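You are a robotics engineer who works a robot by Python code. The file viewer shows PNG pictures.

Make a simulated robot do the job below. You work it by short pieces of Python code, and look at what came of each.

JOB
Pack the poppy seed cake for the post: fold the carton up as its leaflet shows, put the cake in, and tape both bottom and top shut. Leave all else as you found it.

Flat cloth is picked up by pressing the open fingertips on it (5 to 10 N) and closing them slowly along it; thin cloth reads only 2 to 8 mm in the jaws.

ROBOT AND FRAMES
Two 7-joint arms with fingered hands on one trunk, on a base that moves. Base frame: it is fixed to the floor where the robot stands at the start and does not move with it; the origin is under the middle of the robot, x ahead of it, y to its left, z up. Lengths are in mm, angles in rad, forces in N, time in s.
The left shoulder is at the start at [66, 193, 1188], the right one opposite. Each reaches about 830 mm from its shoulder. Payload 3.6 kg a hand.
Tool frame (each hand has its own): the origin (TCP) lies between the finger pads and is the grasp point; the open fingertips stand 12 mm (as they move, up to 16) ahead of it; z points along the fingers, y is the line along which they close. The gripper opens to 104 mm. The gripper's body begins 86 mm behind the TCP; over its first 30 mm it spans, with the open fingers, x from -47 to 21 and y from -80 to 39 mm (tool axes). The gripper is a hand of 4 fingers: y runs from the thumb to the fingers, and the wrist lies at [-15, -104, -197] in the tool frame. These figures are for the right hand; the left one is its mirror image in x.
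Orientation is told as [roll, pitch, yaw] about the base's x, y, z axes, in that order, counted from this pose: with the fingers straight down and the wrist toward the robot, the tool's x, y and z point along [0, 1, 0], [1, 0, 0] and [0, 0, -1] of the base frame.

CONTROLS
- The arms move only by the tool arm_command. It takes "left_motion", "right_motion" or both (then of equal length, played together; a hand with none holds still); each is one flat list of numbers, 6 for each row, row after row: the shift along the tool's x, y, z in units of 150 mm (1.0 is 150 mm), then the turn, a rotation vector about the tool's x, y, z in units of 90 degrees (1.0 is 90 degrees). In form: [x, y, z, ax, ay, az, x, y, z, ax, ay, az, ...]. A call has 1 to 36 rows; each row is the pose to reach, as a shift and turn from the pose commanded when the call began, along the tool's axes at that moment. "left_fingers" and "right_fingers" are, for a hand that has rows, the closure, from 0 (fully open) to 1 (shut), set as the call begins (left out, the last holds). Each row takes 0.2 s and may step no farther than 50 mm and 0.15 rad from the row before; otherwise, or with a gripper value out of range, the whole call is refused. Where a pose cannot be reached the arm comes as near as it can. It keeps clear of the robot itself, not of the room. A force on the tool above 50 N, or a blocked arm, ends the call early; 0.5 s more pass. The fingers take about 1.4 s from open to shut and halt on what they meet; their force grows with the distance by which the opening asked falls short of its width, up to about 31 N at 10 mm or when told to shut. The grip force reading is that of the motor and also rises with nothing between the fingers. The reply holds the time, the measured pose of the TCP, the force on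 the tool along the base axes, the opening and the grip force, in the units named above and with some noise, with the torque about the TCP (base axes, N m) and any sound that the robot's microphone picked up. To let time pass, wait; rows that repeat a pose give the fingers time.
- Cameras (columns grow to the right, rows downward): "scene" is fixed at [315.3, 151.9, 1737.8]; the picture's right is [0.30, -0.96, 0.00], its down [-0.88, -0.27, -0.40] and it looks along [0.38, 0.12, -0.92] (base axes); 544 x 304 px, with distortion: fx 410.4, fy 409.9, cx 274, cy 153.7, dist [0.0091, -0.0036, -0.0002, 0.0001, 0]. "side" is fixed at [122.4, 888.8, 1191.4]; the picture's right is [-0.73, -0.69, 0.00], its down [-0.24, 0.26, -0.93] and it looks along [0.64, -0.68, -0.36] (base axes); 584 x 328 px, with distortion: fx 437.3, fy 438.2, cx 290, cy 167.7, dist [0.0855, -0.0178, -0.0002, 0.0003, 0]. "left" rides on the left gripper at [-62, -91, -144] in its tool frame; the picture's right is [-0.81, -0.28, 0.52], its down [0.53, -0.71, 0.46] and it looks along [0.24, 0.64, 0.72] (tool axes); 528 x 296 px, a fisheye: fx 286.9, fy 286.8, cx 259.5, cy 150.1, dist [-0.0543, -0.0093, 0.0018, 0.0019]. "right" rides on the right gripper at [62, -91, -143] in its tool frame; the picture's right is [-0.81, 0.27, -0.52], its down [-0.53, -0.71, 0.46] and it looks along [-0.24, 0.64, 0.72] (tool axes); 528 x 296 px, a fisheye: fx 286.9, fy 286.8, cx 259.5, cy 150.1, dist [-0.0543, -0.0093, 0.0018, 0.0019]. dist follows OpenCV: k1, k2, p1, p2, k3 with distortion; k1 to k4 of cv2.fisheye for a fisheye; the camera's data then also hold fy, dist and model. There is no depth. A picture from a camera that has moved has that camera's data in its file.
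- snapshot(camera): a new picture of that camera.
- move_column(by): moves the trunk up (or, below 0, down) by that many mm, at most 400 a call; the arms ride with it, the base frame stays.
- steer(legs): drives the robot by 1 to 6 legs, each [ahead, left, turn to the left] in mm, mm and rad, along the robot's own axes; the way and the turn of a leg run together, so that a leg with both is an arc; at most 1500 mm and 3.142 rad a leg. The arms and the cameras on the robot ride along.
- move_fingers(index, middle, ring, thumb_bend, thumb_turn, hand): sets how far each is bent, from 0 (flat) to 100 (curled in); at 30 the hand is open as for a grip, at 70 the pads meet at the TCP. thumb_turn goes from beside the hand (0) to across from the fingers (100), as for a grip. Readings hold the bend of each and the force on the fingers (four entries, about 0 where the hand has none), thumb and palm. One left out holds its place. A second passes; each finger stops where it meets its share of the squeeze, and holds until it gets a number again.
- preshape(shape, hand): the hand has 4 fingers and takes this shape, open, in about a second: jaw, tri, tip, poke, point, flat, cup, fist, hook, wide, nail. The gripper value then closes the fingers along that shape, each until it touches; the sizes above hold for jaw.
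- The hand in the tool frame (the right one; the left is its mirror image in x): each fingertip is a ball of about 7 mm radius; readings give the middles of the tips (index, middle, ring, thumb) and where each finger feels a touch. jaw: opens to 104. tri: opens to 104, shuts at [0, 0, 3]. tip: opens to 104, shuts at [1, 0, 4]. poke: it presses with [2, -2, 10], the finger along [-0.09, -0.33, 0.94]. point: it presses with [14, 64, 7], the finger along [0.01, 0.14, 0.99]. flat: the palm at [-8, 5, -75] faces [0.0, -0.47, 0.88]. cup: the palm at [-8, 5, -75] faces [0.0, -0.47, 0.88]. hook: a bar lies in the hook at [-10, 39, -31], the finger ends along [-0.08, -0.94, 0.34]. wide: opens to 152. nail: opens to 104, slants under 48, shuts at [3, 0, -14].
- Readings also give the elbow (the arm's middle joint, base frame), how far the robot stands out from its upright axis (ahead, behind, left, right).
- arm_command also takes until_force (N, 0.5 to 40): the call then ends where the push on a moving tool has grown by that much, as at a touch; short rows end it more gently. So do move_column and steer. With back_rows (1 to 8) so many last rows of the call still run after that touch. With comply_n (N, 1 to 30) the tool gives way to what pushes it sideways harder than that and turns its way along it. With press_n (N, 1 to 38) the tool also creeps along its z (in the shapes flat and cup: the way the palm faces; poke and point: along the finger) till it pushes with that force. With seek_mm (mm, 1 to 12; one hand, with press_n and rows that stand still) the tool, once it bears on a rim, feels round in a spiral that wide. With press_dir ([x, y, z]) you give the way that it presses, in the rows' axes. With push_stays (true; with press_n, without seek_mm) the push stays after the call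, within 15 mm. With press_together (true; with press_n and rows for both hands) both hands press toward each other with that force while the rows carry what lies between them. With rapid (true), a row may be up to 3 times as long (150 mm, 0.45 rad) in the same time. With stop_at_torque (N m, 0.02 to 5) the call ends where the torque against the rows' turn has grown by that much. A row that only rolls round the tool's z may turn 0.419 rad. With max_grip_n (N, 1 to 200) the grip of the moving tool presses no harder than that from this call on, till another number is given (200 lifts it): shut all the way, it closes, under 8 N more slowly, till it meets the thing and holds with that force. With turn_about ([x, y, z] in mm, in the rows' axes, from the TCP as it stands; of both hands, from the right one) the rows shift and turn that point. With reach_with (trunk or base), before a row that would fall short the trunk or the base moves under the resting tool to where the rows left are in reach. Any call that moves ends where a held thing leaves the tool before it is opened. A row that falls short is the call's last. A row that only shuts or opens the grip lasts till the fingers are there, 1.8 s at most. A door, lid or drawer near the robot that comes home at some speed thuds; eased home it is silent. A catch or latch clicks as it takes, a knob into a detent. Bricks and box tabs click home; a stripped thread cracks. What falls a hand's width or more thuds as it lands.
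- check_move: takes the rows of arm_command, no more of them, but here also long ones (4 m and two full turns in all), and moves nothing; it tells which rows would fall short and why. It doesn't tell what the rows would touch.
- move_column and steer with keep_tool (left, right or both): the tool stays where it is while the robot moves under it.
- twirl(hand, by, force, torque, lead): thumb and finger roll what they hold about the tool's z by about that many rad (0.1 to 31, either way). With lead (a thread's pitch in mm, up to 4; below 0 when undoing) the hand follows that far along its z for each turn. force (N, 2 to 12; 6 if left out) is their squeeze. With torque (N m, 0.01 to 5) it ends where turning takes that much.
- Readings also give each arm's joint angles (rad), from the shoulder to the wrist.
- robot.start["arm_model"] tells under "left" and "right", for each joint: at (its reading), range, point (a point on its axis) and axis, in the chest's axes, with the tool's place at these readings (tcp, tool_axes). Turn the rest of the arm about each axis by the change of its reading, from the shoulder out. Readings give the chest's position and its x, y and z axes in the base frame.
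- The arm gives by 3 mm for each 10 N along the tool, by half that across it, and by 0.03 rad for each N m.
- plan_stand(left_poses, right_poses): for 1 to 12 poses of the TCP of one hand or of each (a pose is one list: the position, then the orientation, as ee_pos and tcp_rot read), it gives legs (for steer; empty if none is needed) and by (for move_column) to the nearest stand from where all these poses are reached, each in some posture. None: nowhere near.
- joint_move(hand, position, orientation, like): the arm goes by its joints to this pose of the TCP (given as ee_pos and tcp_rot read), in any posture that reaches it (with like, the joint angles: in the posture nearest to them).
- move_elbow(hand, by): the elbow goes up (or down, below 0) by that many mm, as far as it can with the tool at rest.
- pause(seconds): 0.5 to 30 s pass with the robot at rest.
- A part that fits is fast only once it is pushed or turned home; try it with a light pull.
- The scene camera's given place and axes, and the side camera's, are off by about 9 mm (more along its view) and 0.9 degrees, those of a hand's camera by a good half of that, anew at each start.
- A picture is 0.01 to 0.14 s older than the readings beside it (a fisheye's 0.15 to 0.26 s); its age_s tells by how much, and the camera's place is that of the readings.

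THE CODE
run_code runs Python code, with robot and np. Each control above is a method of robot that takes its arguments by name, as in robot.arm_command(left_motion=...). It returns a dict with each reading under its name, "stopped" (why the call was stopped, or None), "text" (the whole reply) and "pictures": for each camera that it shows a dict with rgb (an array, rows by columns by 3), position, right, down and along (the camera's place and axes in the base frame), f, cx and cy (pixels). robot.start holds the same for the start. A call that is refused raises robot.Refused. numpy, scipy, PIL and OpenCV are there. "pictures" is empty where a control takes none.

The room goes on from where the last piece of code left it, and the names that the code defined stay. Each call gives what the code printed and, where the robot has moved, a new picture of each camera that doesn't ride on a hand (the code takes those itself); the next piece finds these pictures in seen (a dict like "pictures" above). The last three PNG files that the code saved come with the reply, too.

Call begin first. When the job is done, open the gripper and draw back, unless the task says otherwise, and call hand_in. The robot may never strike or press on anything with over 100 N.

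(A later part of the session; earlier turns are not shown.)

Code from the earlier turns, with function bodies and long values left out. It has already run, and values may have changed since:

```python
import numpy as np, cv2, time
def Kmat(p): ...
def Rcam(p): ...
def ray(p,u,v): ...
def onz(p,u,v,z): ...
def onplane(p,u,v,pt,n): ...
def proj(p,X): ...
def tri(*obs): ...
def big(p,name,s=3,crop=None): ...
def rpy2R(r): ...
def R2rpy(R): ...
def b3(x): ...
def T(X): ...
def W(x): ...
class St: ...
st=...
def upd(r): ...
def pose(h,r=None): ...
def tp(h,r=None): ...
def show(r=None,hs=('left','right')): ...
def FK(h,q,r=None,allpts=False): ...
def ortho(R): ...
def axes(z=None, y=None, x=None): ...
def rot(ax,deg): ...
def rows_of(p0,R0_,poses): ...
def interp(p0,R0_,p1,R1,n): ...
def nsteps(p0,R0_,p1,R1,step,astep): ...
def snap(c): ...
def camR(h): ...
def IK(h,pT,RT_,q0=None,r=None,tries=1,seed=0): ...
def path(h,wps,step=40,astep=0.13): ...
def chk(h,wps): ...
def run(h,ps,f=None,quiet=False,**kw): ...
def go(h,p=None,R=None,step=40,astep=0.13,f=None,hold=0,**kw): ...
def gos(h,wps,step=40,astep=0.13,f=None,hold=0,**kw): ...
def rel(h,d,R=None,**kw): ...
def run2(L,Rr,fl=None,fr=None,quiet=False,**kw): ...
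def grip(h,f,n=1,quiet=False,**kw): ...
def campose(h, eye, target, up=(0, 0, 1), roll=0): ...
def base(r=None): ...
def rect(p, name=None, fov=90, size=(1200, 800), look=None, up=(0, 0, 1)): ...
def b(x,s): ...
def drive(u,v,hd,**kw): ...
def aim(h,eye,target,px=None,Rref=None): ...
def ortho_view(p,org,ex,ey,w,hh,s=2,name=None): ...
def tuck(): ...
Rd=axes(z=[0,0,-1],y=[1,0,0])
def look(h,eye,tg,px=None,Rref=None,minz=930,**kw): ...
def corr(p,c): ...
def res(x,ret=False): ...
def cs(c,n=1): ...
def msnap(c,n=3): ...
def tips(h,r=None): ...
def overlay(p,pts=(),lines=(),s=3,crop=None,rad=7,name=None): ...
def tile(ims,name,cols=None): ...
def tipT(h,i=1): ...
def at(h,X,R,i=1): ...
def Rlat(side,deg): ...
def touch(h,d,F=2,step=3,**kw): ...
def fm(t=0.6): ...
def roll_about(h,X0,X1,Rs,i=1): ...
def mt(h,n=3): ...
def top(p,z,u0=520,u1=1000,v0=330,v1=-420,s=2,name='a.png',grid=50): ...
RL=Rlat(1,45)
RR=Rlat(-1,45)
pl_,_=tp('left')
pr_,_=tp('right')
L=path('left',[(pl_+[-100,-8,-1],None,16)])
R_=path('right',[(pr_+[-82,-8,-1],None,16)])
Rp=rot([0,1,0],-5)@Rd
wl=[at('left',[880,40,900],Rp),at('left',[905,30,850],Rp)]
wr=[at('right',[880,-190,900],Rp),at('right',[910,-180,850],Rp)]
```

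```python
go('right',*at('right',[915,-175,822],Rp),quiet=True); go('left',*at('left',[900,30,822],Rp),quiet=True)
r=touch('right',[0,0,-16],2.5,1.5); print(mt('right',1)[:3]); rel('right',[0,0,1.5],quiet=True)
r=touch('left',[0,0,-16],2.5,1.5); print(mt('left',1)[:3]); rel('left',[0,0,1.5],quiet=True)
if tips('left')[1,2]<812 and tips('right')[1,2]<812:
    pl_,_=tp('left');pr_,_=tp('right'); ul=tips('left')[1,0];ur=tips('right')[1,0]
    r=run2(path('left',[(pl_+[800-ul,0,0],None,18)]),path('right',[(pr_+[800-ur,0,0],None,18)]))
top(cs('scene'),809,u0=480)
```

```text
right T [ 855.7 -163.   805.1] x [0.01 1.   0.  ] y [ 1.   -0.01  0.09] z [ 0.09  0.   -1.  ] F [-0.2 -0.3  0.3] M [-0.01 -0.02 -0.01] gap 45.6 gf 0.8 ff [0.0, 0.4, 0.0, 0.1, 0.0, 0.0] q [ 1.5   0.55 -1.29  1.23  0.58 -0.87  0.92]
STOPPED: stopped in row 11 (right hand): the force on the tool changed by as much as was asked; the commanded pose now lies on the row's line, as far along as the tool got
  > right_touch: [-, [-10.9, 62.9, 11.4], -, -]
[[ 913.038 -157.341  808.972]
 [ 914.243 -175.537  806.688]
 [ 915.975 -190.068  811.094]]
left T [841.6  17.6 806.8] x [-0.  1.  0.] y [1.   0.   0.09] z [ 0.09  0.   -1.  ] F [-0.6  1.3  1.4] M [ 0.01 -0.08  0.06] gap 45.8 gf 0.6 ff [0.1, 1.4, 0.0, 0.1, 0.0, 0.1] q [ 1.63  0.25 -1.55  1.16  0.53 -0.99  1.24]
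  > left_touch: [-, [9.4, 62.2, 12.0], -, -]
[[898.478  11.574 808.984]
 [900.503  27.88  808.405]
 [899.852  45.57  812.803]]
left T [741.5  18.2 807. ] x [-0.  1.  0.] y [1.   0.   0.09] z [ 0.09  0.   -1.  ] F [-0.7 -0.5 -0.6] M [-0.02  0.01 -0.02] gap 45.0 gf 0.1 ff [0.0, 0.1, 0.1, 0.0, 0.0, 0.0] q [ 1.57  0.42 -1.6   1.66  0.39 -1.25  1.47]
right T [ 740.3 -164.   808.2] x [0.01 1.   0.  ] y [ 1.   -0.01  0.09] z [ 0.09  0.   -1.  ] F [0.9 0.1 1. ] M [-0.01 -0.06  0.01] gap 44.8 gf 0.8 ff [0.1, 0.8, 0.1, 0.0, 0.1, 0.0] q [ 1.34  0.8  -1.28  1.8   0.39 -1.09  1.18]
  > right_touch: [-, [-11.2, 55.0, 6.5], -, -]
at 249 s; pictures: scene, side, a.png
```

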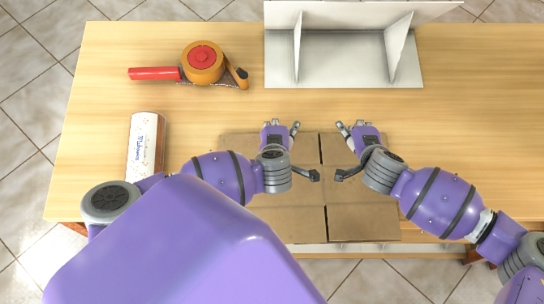

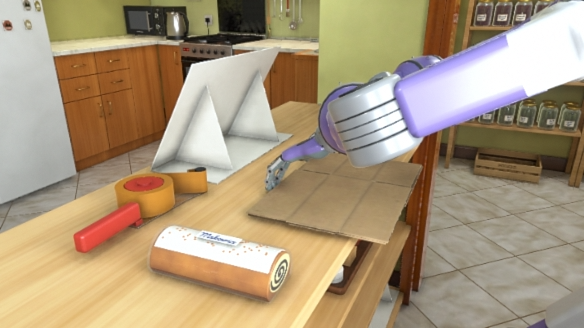

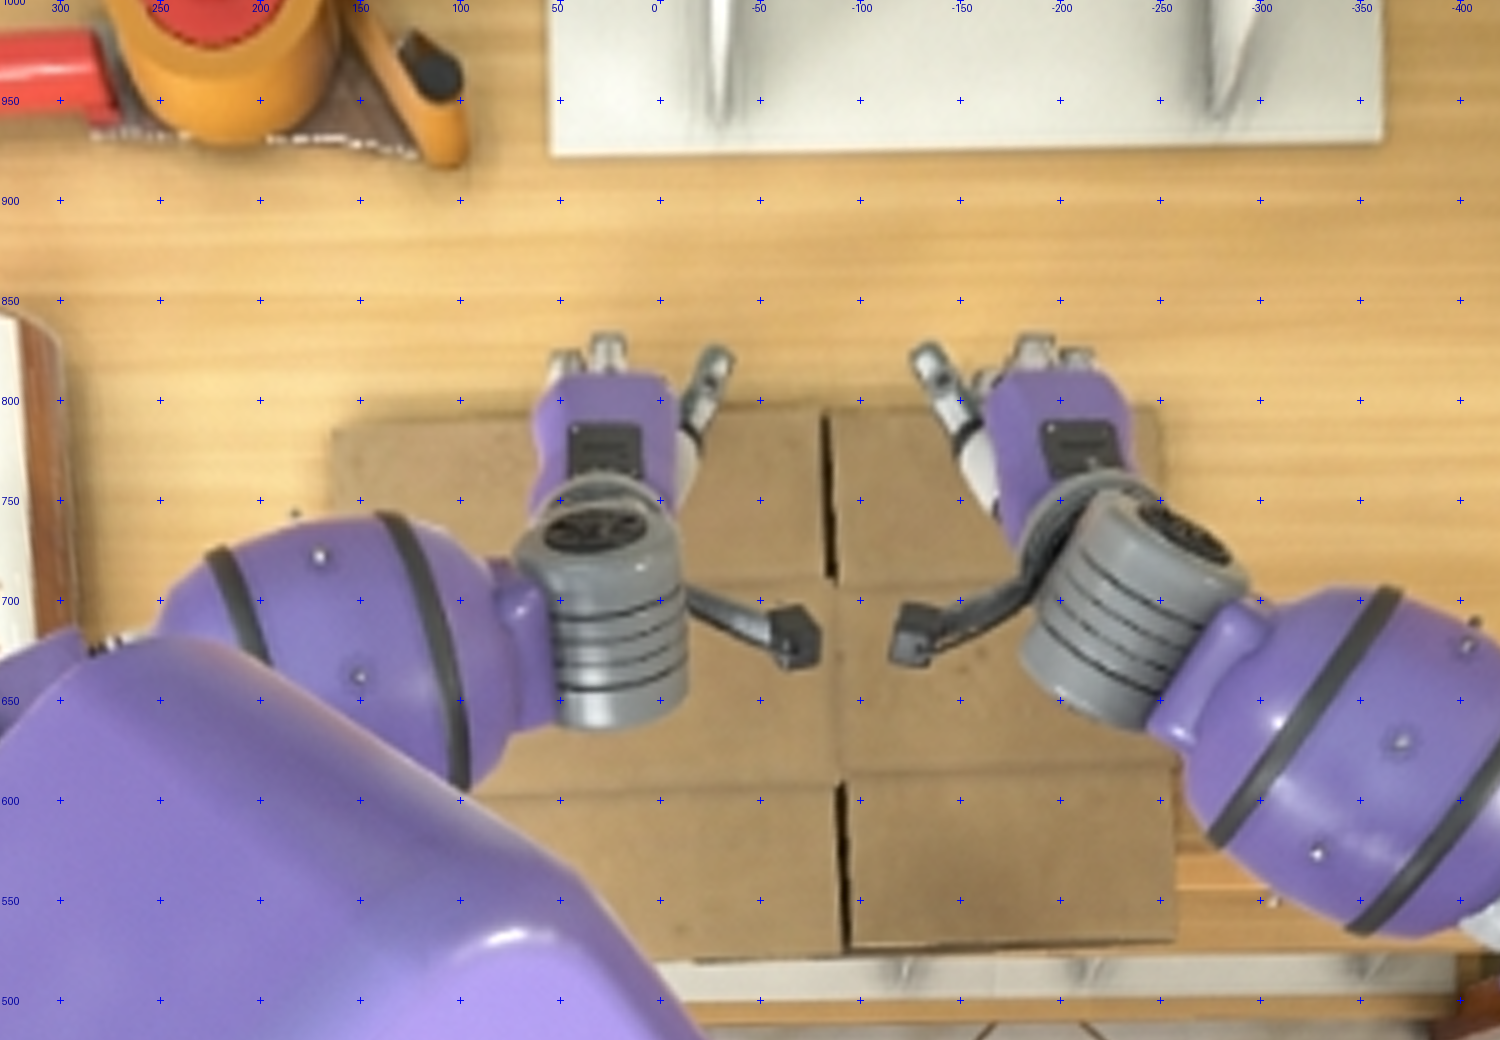

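```python
run2(path('left',[(tp('left')[0]+[10,0,10],None),(tp('left')[0]+[0,40,150],None)],25),path('right',[(tp('right')[0]+[10,0,10],None),(tp('right')[0]+[0,-170,170],None)],25),quiet=True)
for h in ('left','right'): upd(robot.preshape(shape='jaw',hand=h))
drive(30,-150,0)
def Rpitch(deg,yaw=0): return rot([0,0,1],yaw)@rot([0,1,0],-deg)@Rd
for yaw in (0,-15):
  for pit in (70,80):
    Rg=Rpitch(pit,yaw)
    print(yaw,pit,chk('left',[([480,0,900],Rpitch(45,yaw)),([470,-45,830],Rg),([547,-50,806],Rg)]),IK('left',[547,-50,806],Rg))
top(cs('scene'),809,u0=480)
```

```text
base (array([  36.112, -148.689]), -0.0037000000000000366) None
0 70 ['every row is in reach'] [(0.0, array([ 1.167,  0.532, -1.874,  1.516, -1.216, -1.635,  2.222]))]
0 80 ['every row is in reach'] [(0.0, array([ 1.075,  0.456, -1.794,  1.3  , -1.403, -1.691,  2.321]))]
-15 70 ['every row is in reach'] [(0.0, array([ 1.102,  0.672, -1.745,  1.518, -1.486, -1.339,  2.413]))]
-15 80 ['every row is in reach'] [(0.0, array([ 1.243,  0.516, -2.064,  1.302, -1.403, -1.672,  2.553]))]
at 260 s; pictures: scene, side, a.png
```

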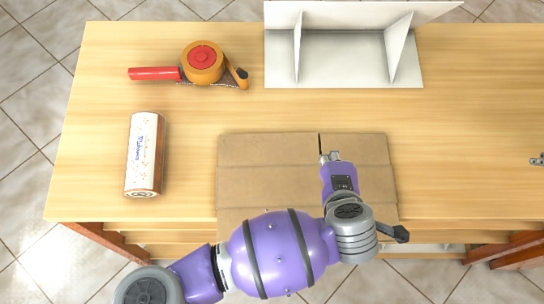

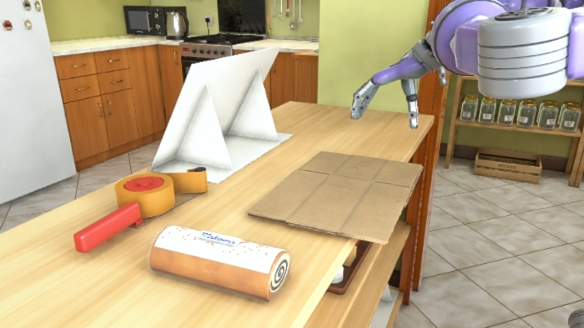

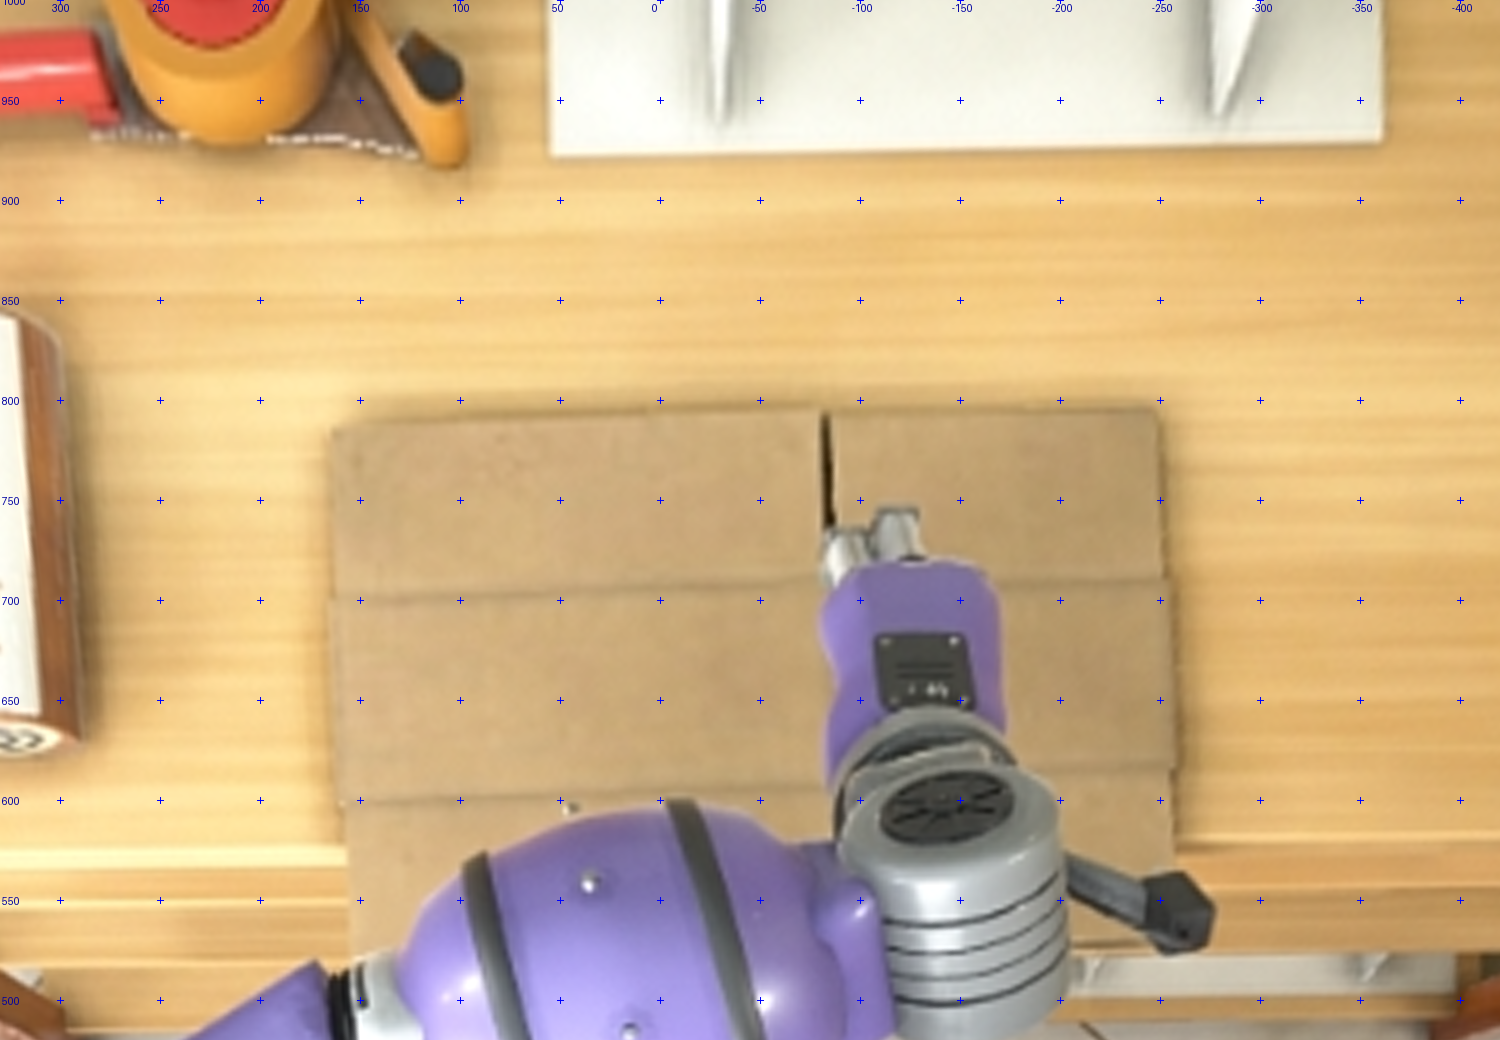

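```python
Rg=Rpitch(72)
gos('left',[([520,-30,960],Rpitch(35)),([465,-45,880],Rpitch(60)),([465,-50,815],Rg),([548,-52,806],Rg)],step=25)
print(st.r['stands out'],T(st.r['right_elbow']))
tile([overlay(cs('left'),s=2)],'a.png',1); big(cs('side'),'b.png',4,crop=(230,120,584,300))
```

```text
left T [550.2 -52.4 805.5] x [-0.  1.  0.] y [ 0.31 -0.    0.95] z [ 0.95  0.   -0.31] F [ 0.4 -0.3  0. ] M [-0.01 -0.04  0.  ] gap 95.2 gf 0.0 ff [0.1, 0.0, 0.0, 0.1, 0.0, 0.0] q [ 1.06  0.53 -1.72  1.46 -1.34 -1.56  2.22]
[633.0, 260.0, 395.0, 551.0] [ 214.998 -631.315 1146.8  ]
at 267 s; pictures: scene, side, a.png, b.png
```

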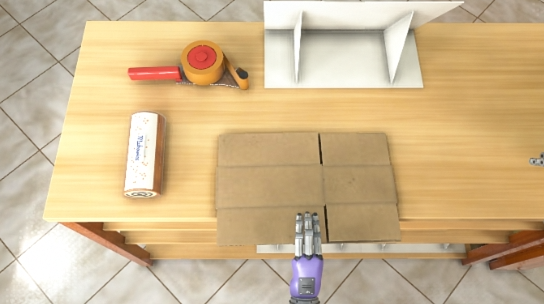

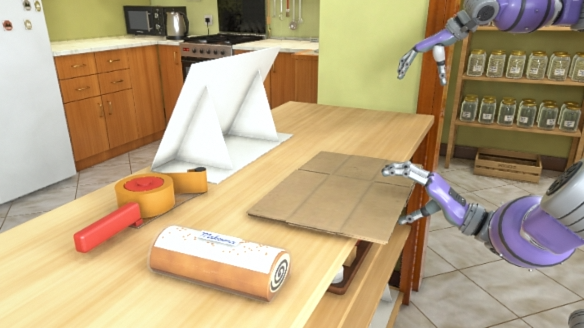

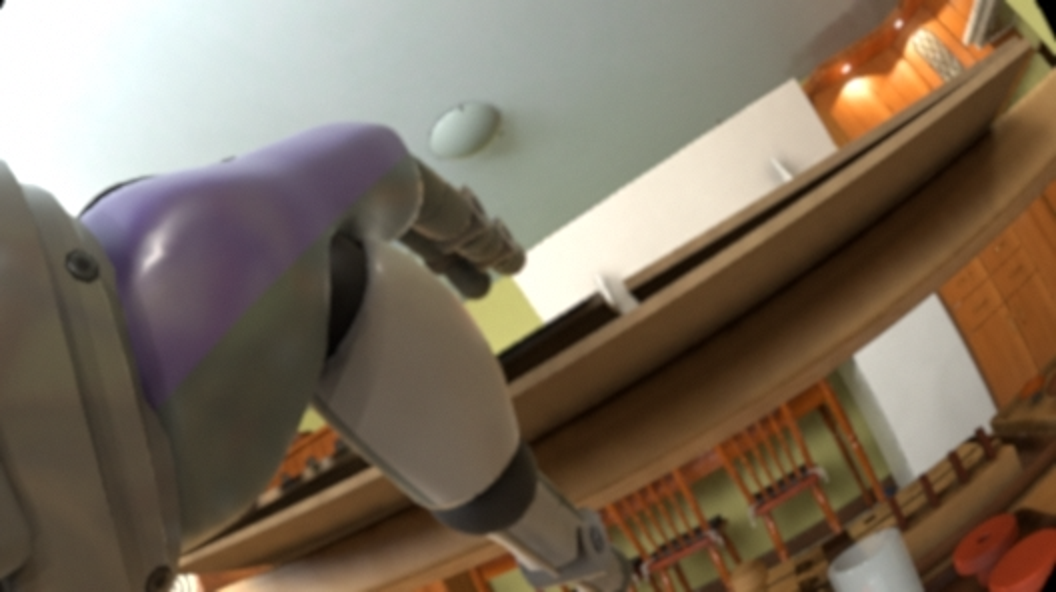

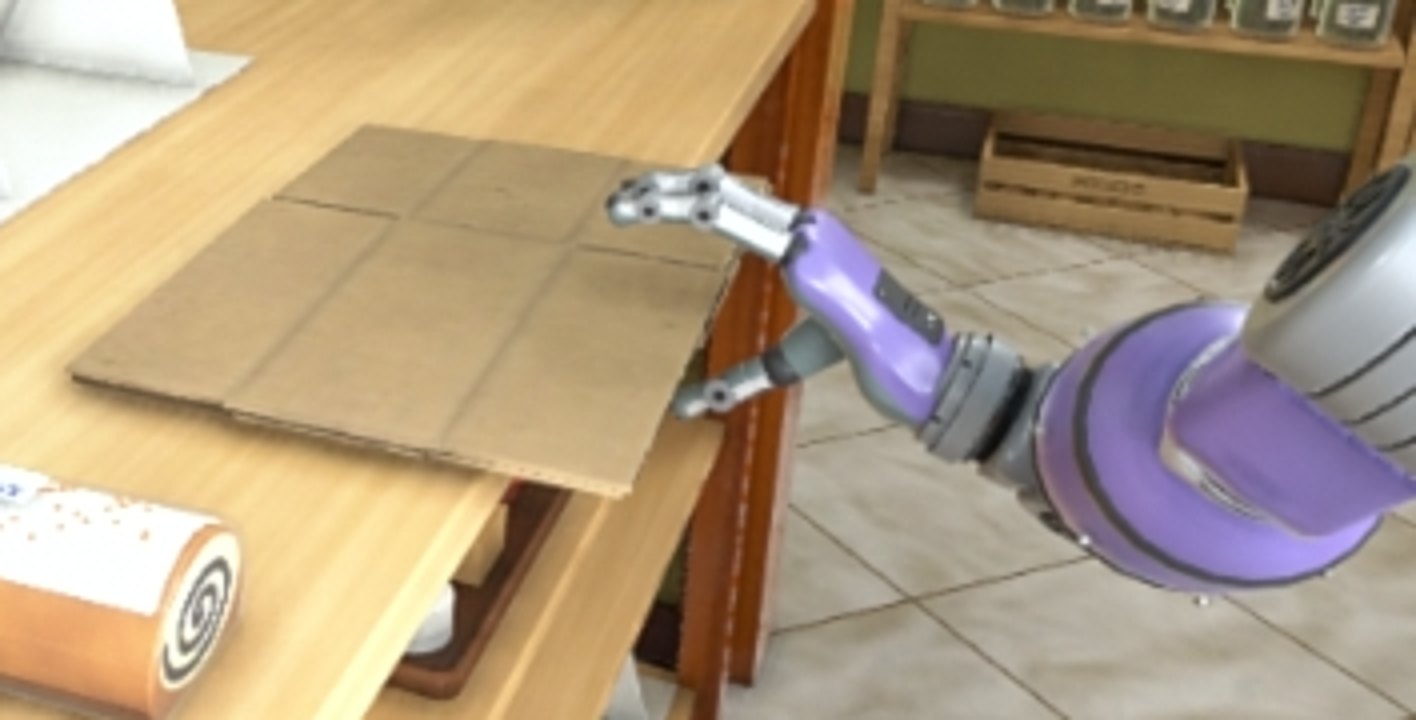

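```python
print(st.r['left_fingertips'],st.r['left_bend'],st.r['left_shape'])
rel('left',[4,0,0],quiet=True)
r=grip('left',1.0,n=8,max_grip_n=10); print(r['left_fingertips'],r['left_bend'])
big(cs('side'),'b.png',4,crop=(230,120,584,300))
```

```text
[[-5.8, 58.4, 2.9], [9.9, 59.6, 3.3], [27.7, 58.7, -0.8], [0.1, -59.0, 0.6]] [30.0, 30.0, 30.0, 35.0, 97.0] jaw
left T [552.1 -51.  806.4] x [-0.    1.    0.01] y [ 0.31 -0.    0.95] z [ 0.95  0.   -0.31] F [ 0.5 -0.6  2.2] M [ 0.06 -0.05 -0.04] gap 11.3 gf 9.6 ff [3.7, 2.5, 2.4, 0.1, 6.4, 0.0] q [ 1.06  0.52 -1.72  1.46 -1.34 -1.55  2.22]
  > left_touch: [[-5.9, 9.2, 5.2], [11.0, 8.9, 5.5], [26.9, 8.1, 1.9], [-0.1, -3.3, 1.0]]
[[-6.2, 13.8, 4.5], [11.7, 14.6, 3.2], [26.5, 12.1, -0.2], [0.0, -8.2, 2.4]] [65.0, 65.0, 66.0, 67.0, 100.0]
at 275 s; pictures: scene, side, b.png
```

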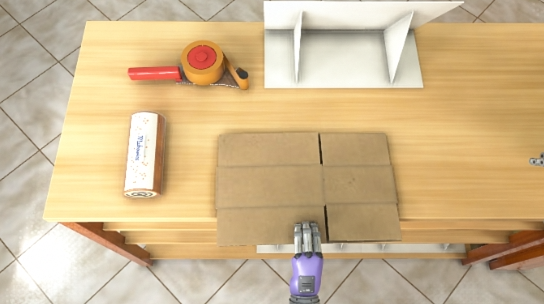

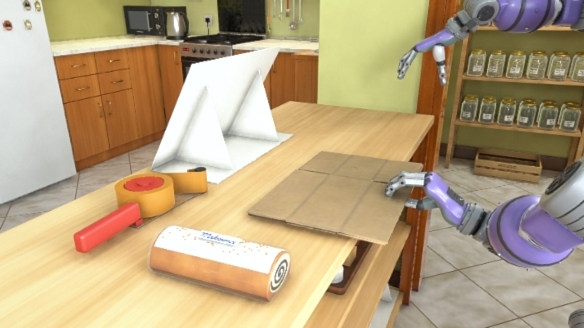

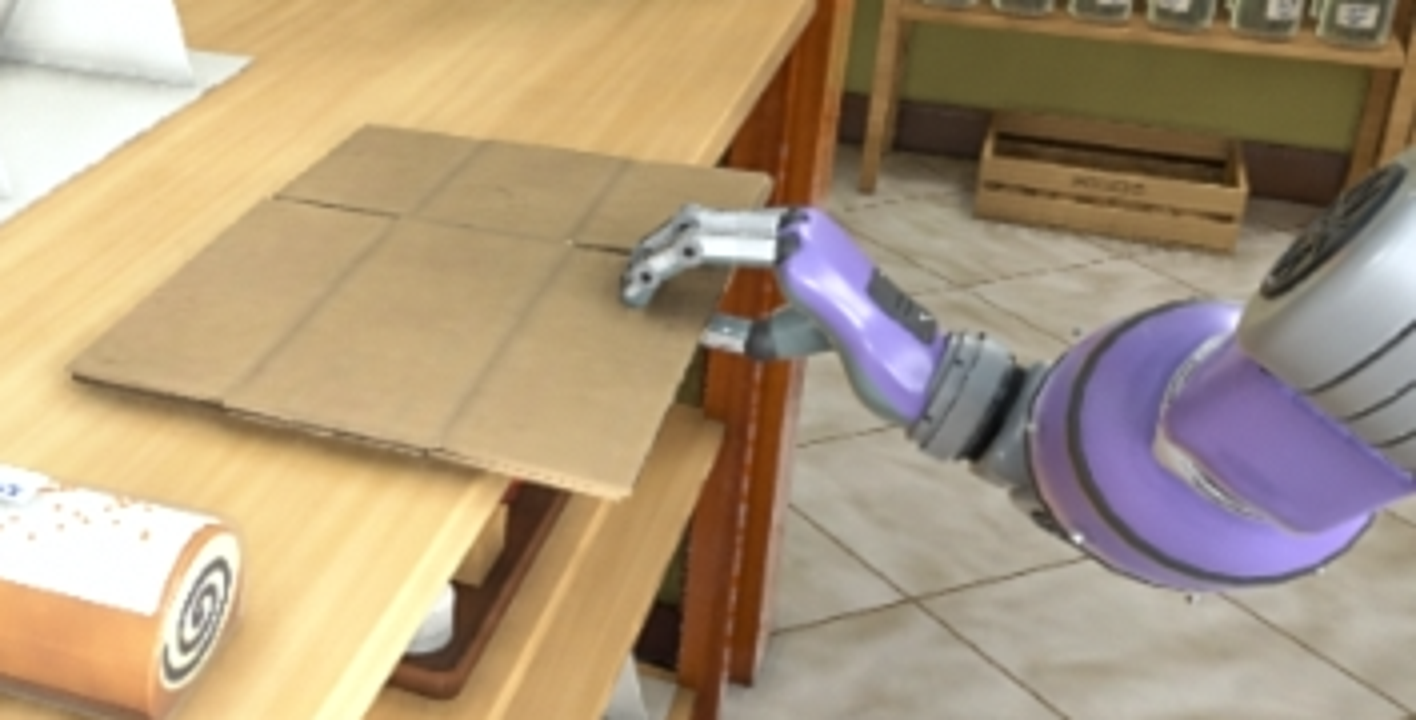

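```python
def arc(a0,a1,n):
    out=[]
    for a in np.linspace(a0,a1,n+1)[1:]:
        uf=794-95*(a/90)**1.0; s,c=np.sin(np.radians(a)),np.cos(np.radians(a))
        out.append((np.array([uf-241*c,-51-20*a/90,801+241*s+5*c]),Rpitch(72-0.8*a)))
    return out
print(chk('left',arc(0,90,9)))
r=run('left',arc(0,45,15)); print(fm())
big(cs('side'),'b.png',4,crop=(200,60,554,280))
```

```text
['every row is in reach']
left T [575.6 -60.5 974.4] x [ 0.  1. -0.] y [0.81 0.   0.59] z [ 0.59 -0.   -0.81] F [-1.1  1.2  0.1] M [-0.    0.02  0.  ] gap 11.2 gf 9.9 ff [3.4, 1.6, 0.9, 0.1, 6.4, 0.0] q [ 1.48  0.76 -1.4   2.25 -0.14 -1.47  1.47]
  > left_touch: [[-4.8, 7.8, 3.7], [10.6, 7.4, 4.0], [27.0, 5.3, 0.3], [0.3, -2.3, 0.6]]
(array([-0.5, -0.4, -1. ]), array([ 1. ,  0.1, -0.4]))
at 279 s; pictures: scene, side, b.png
```

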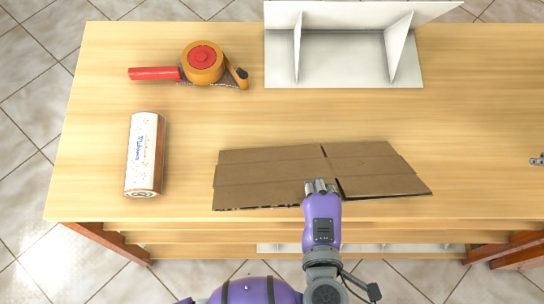

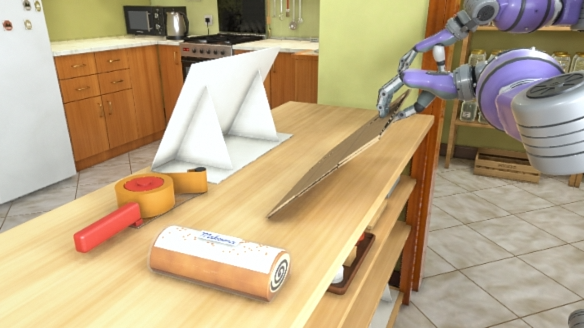

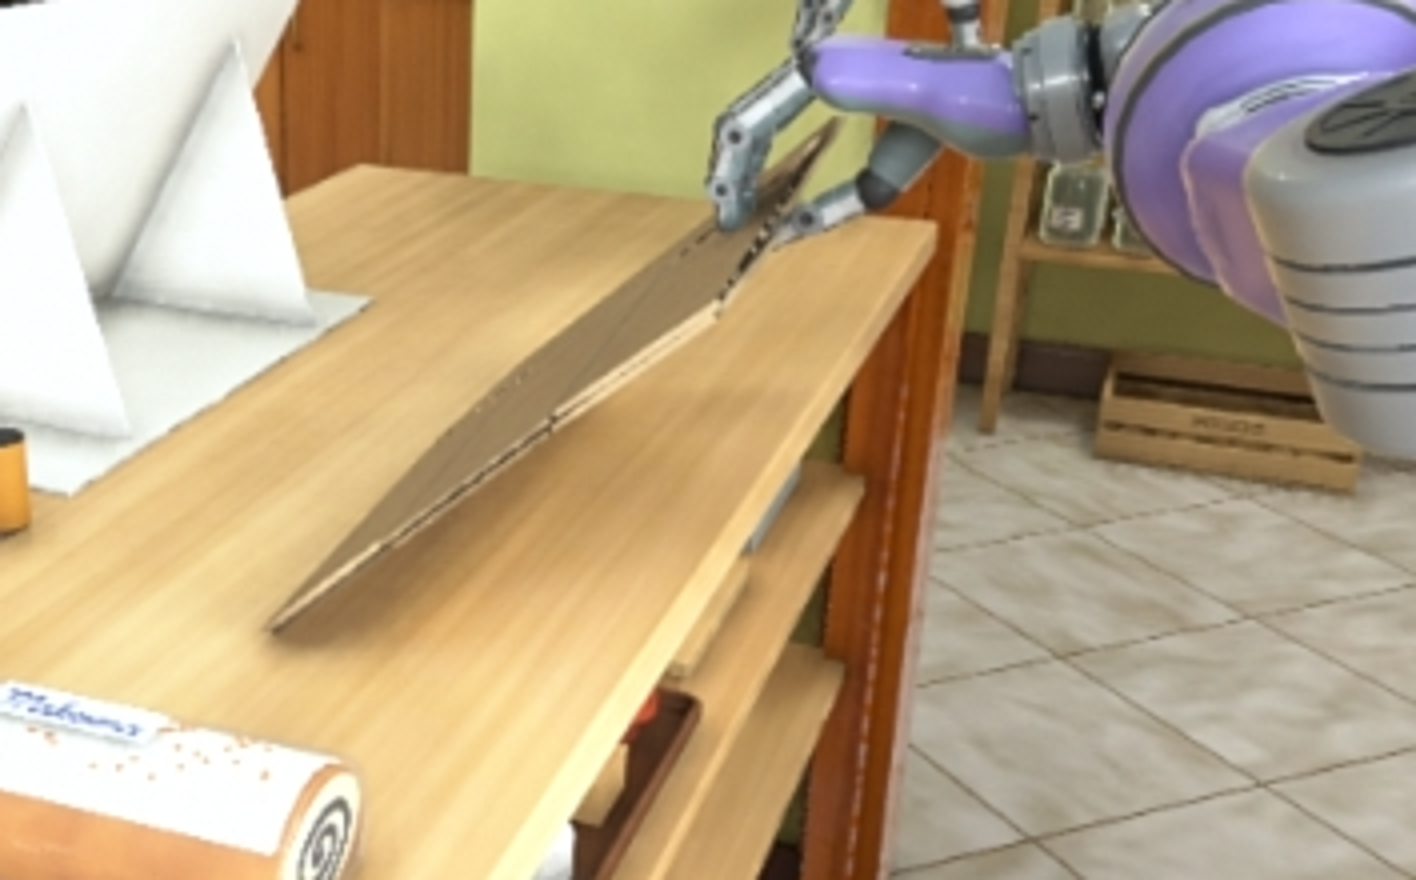

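```python
r=run('left',arc(45,90,15)); rel('left',[0,0,12],quiet=True)
go('right',[600,-500,1000],quiet=True)
r=drive(165,-130,0,keep_tool='both')
go('left',[735,-105,1052],Rd,step=10); print(fm(1))
Sx=cs('scene'); Dx=cs('side'); tile([overlay(Sx,s=3,crop=(150,30,544,304)),overlay(Dx,s=3,crop=(150,0,544,274))],'b.png',1)
```

```text
left T [ 698.4  -71.8 1045.5] x [ 0.  1. -0.] y [ 1. -0.  0.] z [ 0. -0. -1.] F [-0.7  1.   5.6] M [ 0.01 -0.03  0.05] gap 8.7 gf 9.9 ff [5.8, 2.1, 0.1, 0.1, 7.8, 0.0] q [ 1.89  0.39 -1.16  1.34  0.87 -1.44  0.83]
  > left_touch: [[-5.7, 7.8, 4.2], [10.1, 5.9, 5.3], -, [0.2, -3.1, 1.9]]
base (array([ 160.521, -133.23 ]), 0.0042999999999999705) None
left T [ 734.1 -105.5 1052.8] x [-0.  1.  0.] y [1. 0. 0.] z [ 0.  0. -1.] F [-0.1  0.1 -0.9] M [ 0.    0.   -0.03] gap 6.8 gf 10.2 ff [4.6, 2.0, 0.5, 0.1, 7.2, 0.1] q [ 1.88  0.4  -1.17  1.73  0.85 -1.69  1.13]
  > left_touch: [[-7.4, 7.3, 2.5], [11.8, 4.8, 4.0], [27.7, 3.9, -1.1], [0.1, -2.0, 3.2]]
(array([-0.1,  0. , -1.3]), array([-0.1, -0.1,  1. ]))
at 291 s; pictures: scene, side, b.png
```

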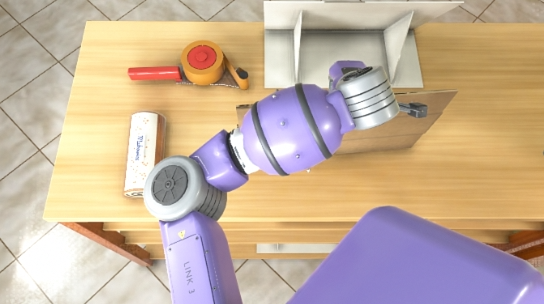

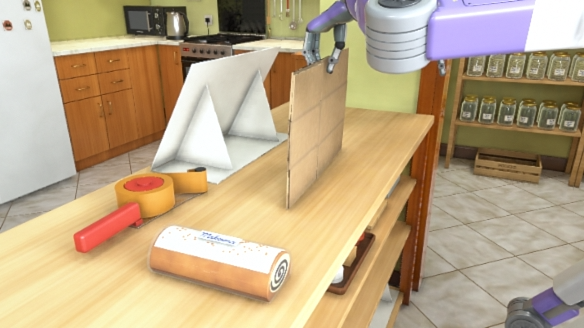

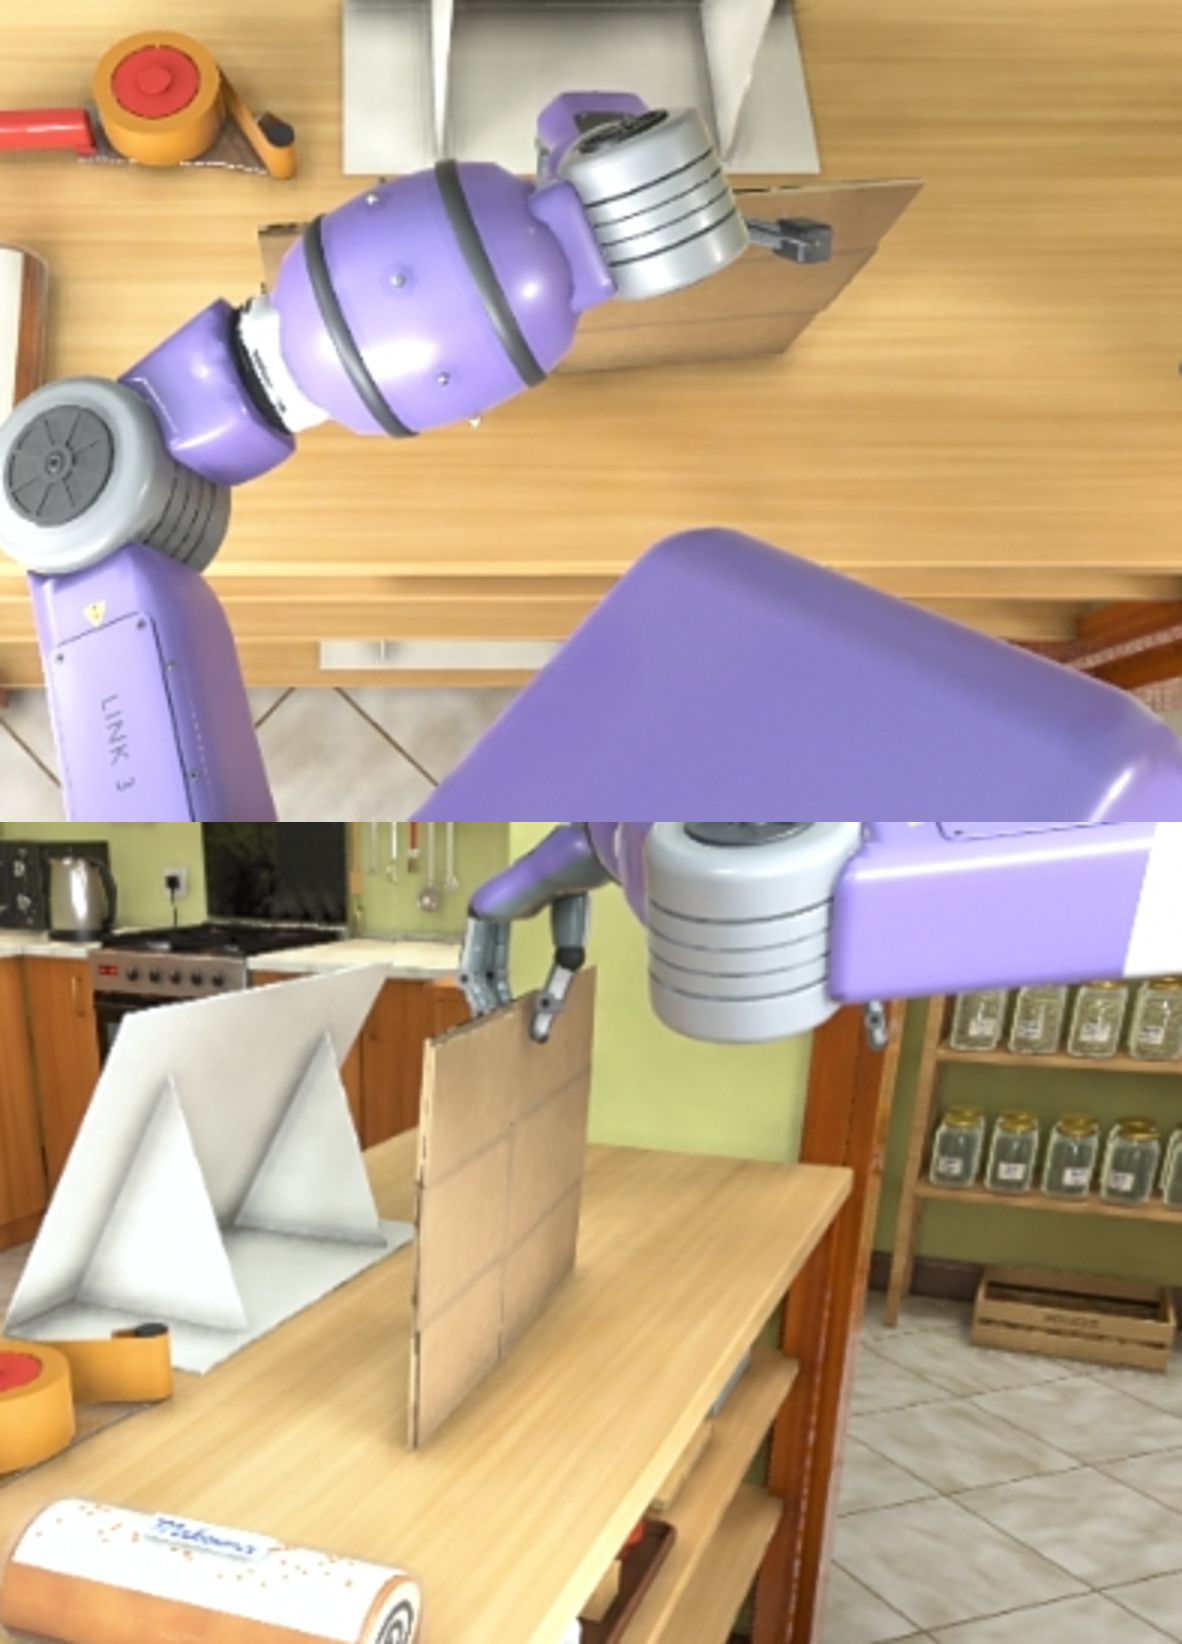

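```python
def px(a,s,o): return ((a[0]+.5)/s-.5+o[0],(a[1]+.5)/s-.5+o[1])
for k,(a,b_) in {'TL':((259,228),(430,220)),'TR':((924,181),(596,144)),'BR':((784,353),(574,446))}.items():
    X,e=tri((Sx,*px(a,3,(150,30))),(Dx,*px(b_,3,(150,0)))); print(k,T(X),e)
print(T(onz(Dx,*px((413,626),3,(150,0)),806)))
r=touch('left',[0,0,-14],2,1.5); print(fm(1))
RHr=axes(z=[0,1,0],y=[1,0,0]); RHl=axes(z=[0,-1,0],y=[1,0,0])
print(chk('right',[([700,-400,960],RHr),([745,-370,935],RHr),([745,-240,935],RHr),([745,-170,935],RHr)]),IK('right',[745,-240,935],RHr))
print(IK('left',[730,30,935],RHl,tries=3))
```

```text
TL [ 716.084  100.453 1071.51 ] [1.6, 1.6]
TR [ 754.242 -309.303 1073.034] [2.1, 2.1]
BR [ 761.741 -312.652  797.666] [0.2, 0.2]
[724.403 107.178 806.   ]
left T [ 733.6 -105.2 1050.8] x [-0.  1.  0.] y [1. 0. 0.] z [ 0.  0. -1.] F [ 0.2 -0.4 -0.4] M [ 0.01 -0.03  0.05] gap 7.1 gf 10.3 ff [4.8, 2.8, 0.7, 0.0, 8.3, 0.0] q [ 1.87  0.4  -1.17  1.73  0.85 -1.69  1.13]
STOPPED: stopped in row 3 (left hand): the force on the tool changed by as much as was asked; the commanded pose now lies on the row's line, as far along as the tool got
  > left_touch: [[-7.6, 6.9, 3.1], [9.9, 5.1, 4.3], [25.2, 3.9, -1.1], [0.1, -2.2, 3.4]]
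(array([ 0.5, -1.4,  1.1]), array([ 0.3, -0.7,  0.8]))
['every row is in reach'] [(0.0, array([ 1.538,  0.879, -1.695,  1.363,  0.725,  0.646,  2.079]))]
[(0.0, array([ 0.76 ,  0.486, -0.091,  1.347,  2.022, -0.953,  0.069])), (0.0, array([ 1.938,  0.836, -2.412,  1.347,  1.173,  0.986,  1.917])), (0.7, array([ 0.799,  0.169,  0.328,  1.351, -1.573,  1.288, -2.982]))]
at 293 s; pictures: scene, side
```

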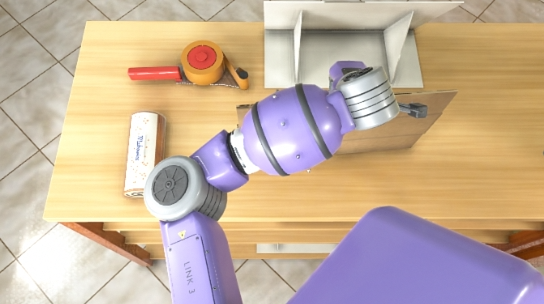

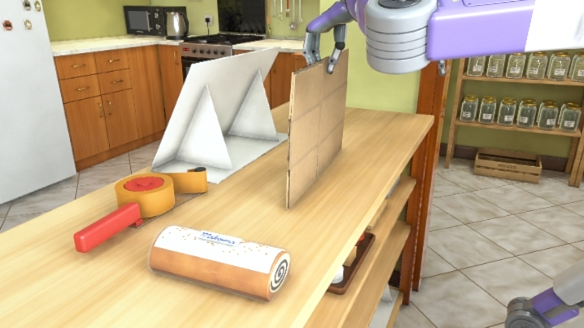

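```python
rel('left',[0,0,5],quiet=True)
p,R=tp('left'); go('left',[738,-105,p[2]],rot([0,0,1],-5.3)@R,astep=0.03,quiet=True)
r=touch('left',[0,0,-8],2,1.5); print(fm(1))
gos('right',[([680,-420,960],RHr),([740,-370,946],RHr)],step=30)
Sx=cs('scene'); Rx=cs('right'); tile([overlay(Sx,s=3,crop=(150,30,544,304)),overlay(Rx,s=2.5,lines=[([740,-313,800],[740,-313,1072])])],'b.png',1)
```

```text
left T [ 738.  -105.5 1049.4] x [ 0.09  1.   -0.  ] y [ 1.   -0.09  0.  ] z [ 0. -0. -1.] F [-0.1 -0.5  0.4] M [-0.04 -0.02 -0.02] gap 7.0 gf 9.8 ff [4.8, 2.4, 0.6, 0.0, 7.9, 0.1] q [ 1.87  0.42 -1.15  1.72  0.88 -1.63  1.03]
STOPPED: stopped in row 6 (left hand): the force on the tool changed by as much as was asked; the commanded pose now lies on the row's line, as far along as the tool got
  > left_touch: [[-7.2, 6.9, 4.2], [9.4, 4.6, 4.3], [25.5, 2.5, -1.2], [0.1, -1.3, 3.2]]
(array([ 0.6, -0.4,  1.2]), array([-0.2,  0.6, -0.3]))
right T [ 740.1 -368.7  945.8] x [-0.  0.  1.] y [1. 0. 0.] z [-0.  1. -0.] F [1.2 0.8 0.4] M [-0.03 -0.    0.  ] gap 102.0 gf 0.0 ff [0.0, 0.1, 0.0, 0.0, 0.0, 0.0] q [ 0.91  0.76 -0.38  1.12  2.49 -0.99 -0.15]
  > left_touch: [[-6.3, 7.1, 4.8], [10.0, 4.9, 3.2], [27.4, 2.9, -1.6], [-0.5, -1.8, 2.9]]
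at 301 s; pictures: scene, side, b.png
```

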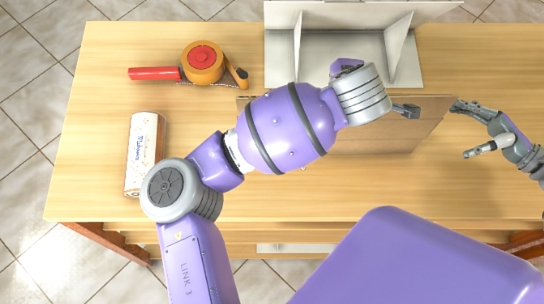

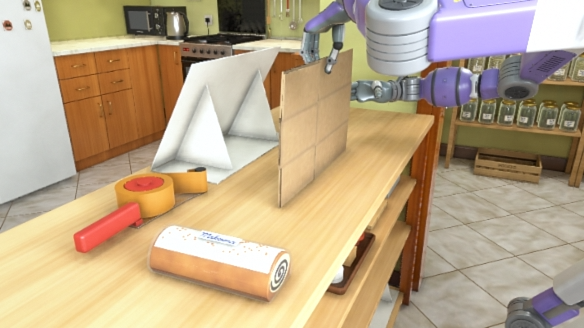

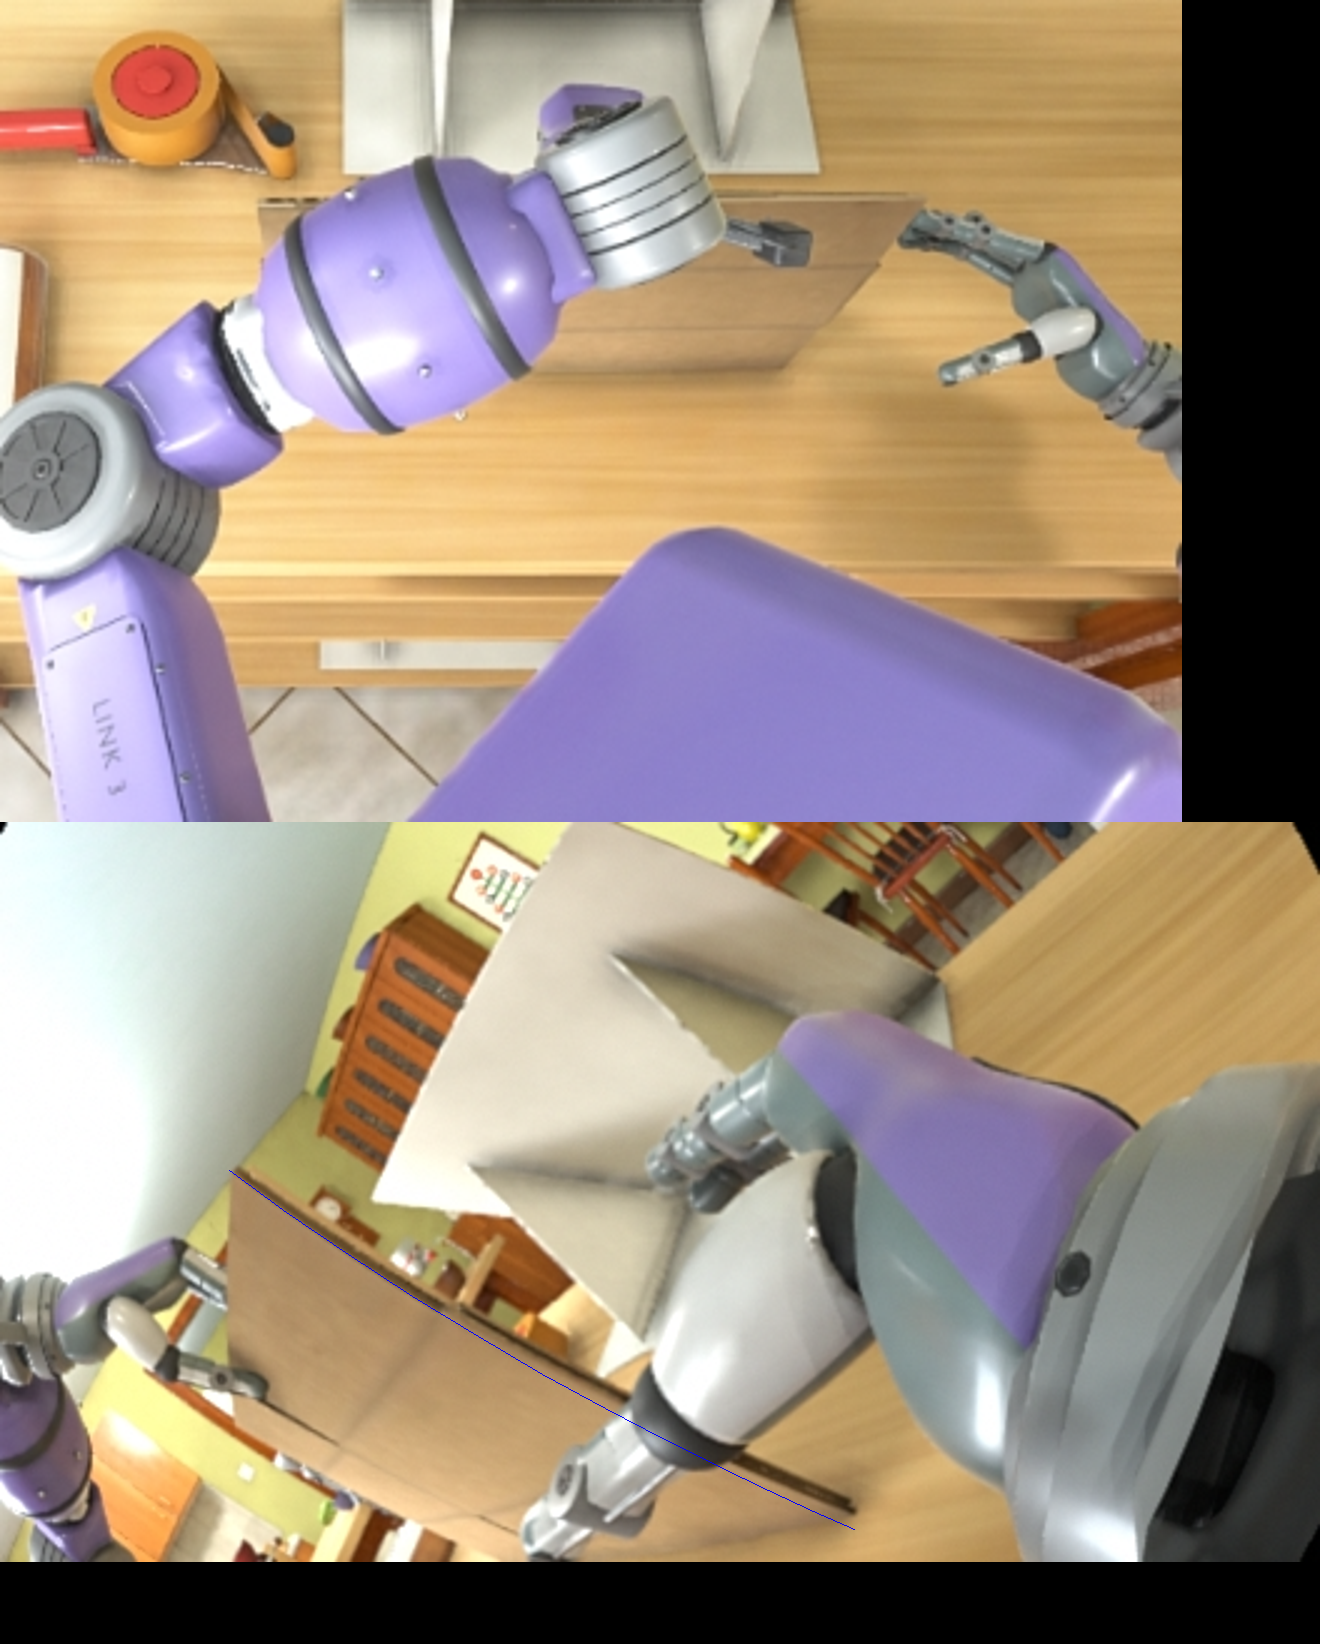

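```python
go('right',[746,-330,946],RHr,quiet=True)
r=go('right',[746,-252,946],RHr,step=5,until_force=3)
r=grip('right',1.0,n=8,max_grip_n=8); print(r['right_fingertips'])
Sx=cs('scene'); Rx=cs('right'); tile([overlay(Sx,s=3,crop=(150,30,544,304)),overlay(Rx,s=2.5)],'b.png',1)
```

```text
right T [ 744.1 -251.3  947.8] x [-0.   -0.01  1.  ] y [1. 0. 0.] z [-0.    1.    0.01] F [0.3 0.3 0.1] M [-0.01  0.01 -0.01] gap 102.0 gf 0.1 ff [0.0, 0.1, 0.1, 0.1, 0.0, 0.0] q [ 0.89  0.65 -0.49  1.37  2.38 -0.67 -0.07]
  > left_touch: [[-7.2, 7.6, 2.9], [10.2, 5.8, 3.3], [26.1, 2.8, -1.2], [-0.1, -2.7, 3.0]]
right T [ 744.9 -251.7  948.7] x [-0.   -0.01  1.  ] y [ 1. -0.  0.] z [0.   1.   0.01] F [-0.3 -1.2  0.2] M [-0.01 -0.05  0.02] gap 1.2 gf 7.8 ff [5.5, 1.6, 2.2, 0.0, 9.2, 0.0] q [ 0.89  0.65 -0.49  1.37  2.38 -0.67 -0.07]
  > left_touch: [[-5.8, 7.1, 3.2], [11.7, 5.6, 4.1], [25.9, 2.6, -0.9], [0.3, -3.2, 2.3]]
  > right_touch: [[6.3, 0.9, 5.1], [-10.8, 1.3, 4.2], [-28.2, 1.2, 0.9], [-0.3, -9.1, 4.1]]
[[6.4, 6.5, 5.3], [-10.7, 7.4, 3.8], [-27.8, 6.7, 1.3], [-0.3, -14.0, 3.9]]
at 311 s; pictures: scene, side, b.png
```

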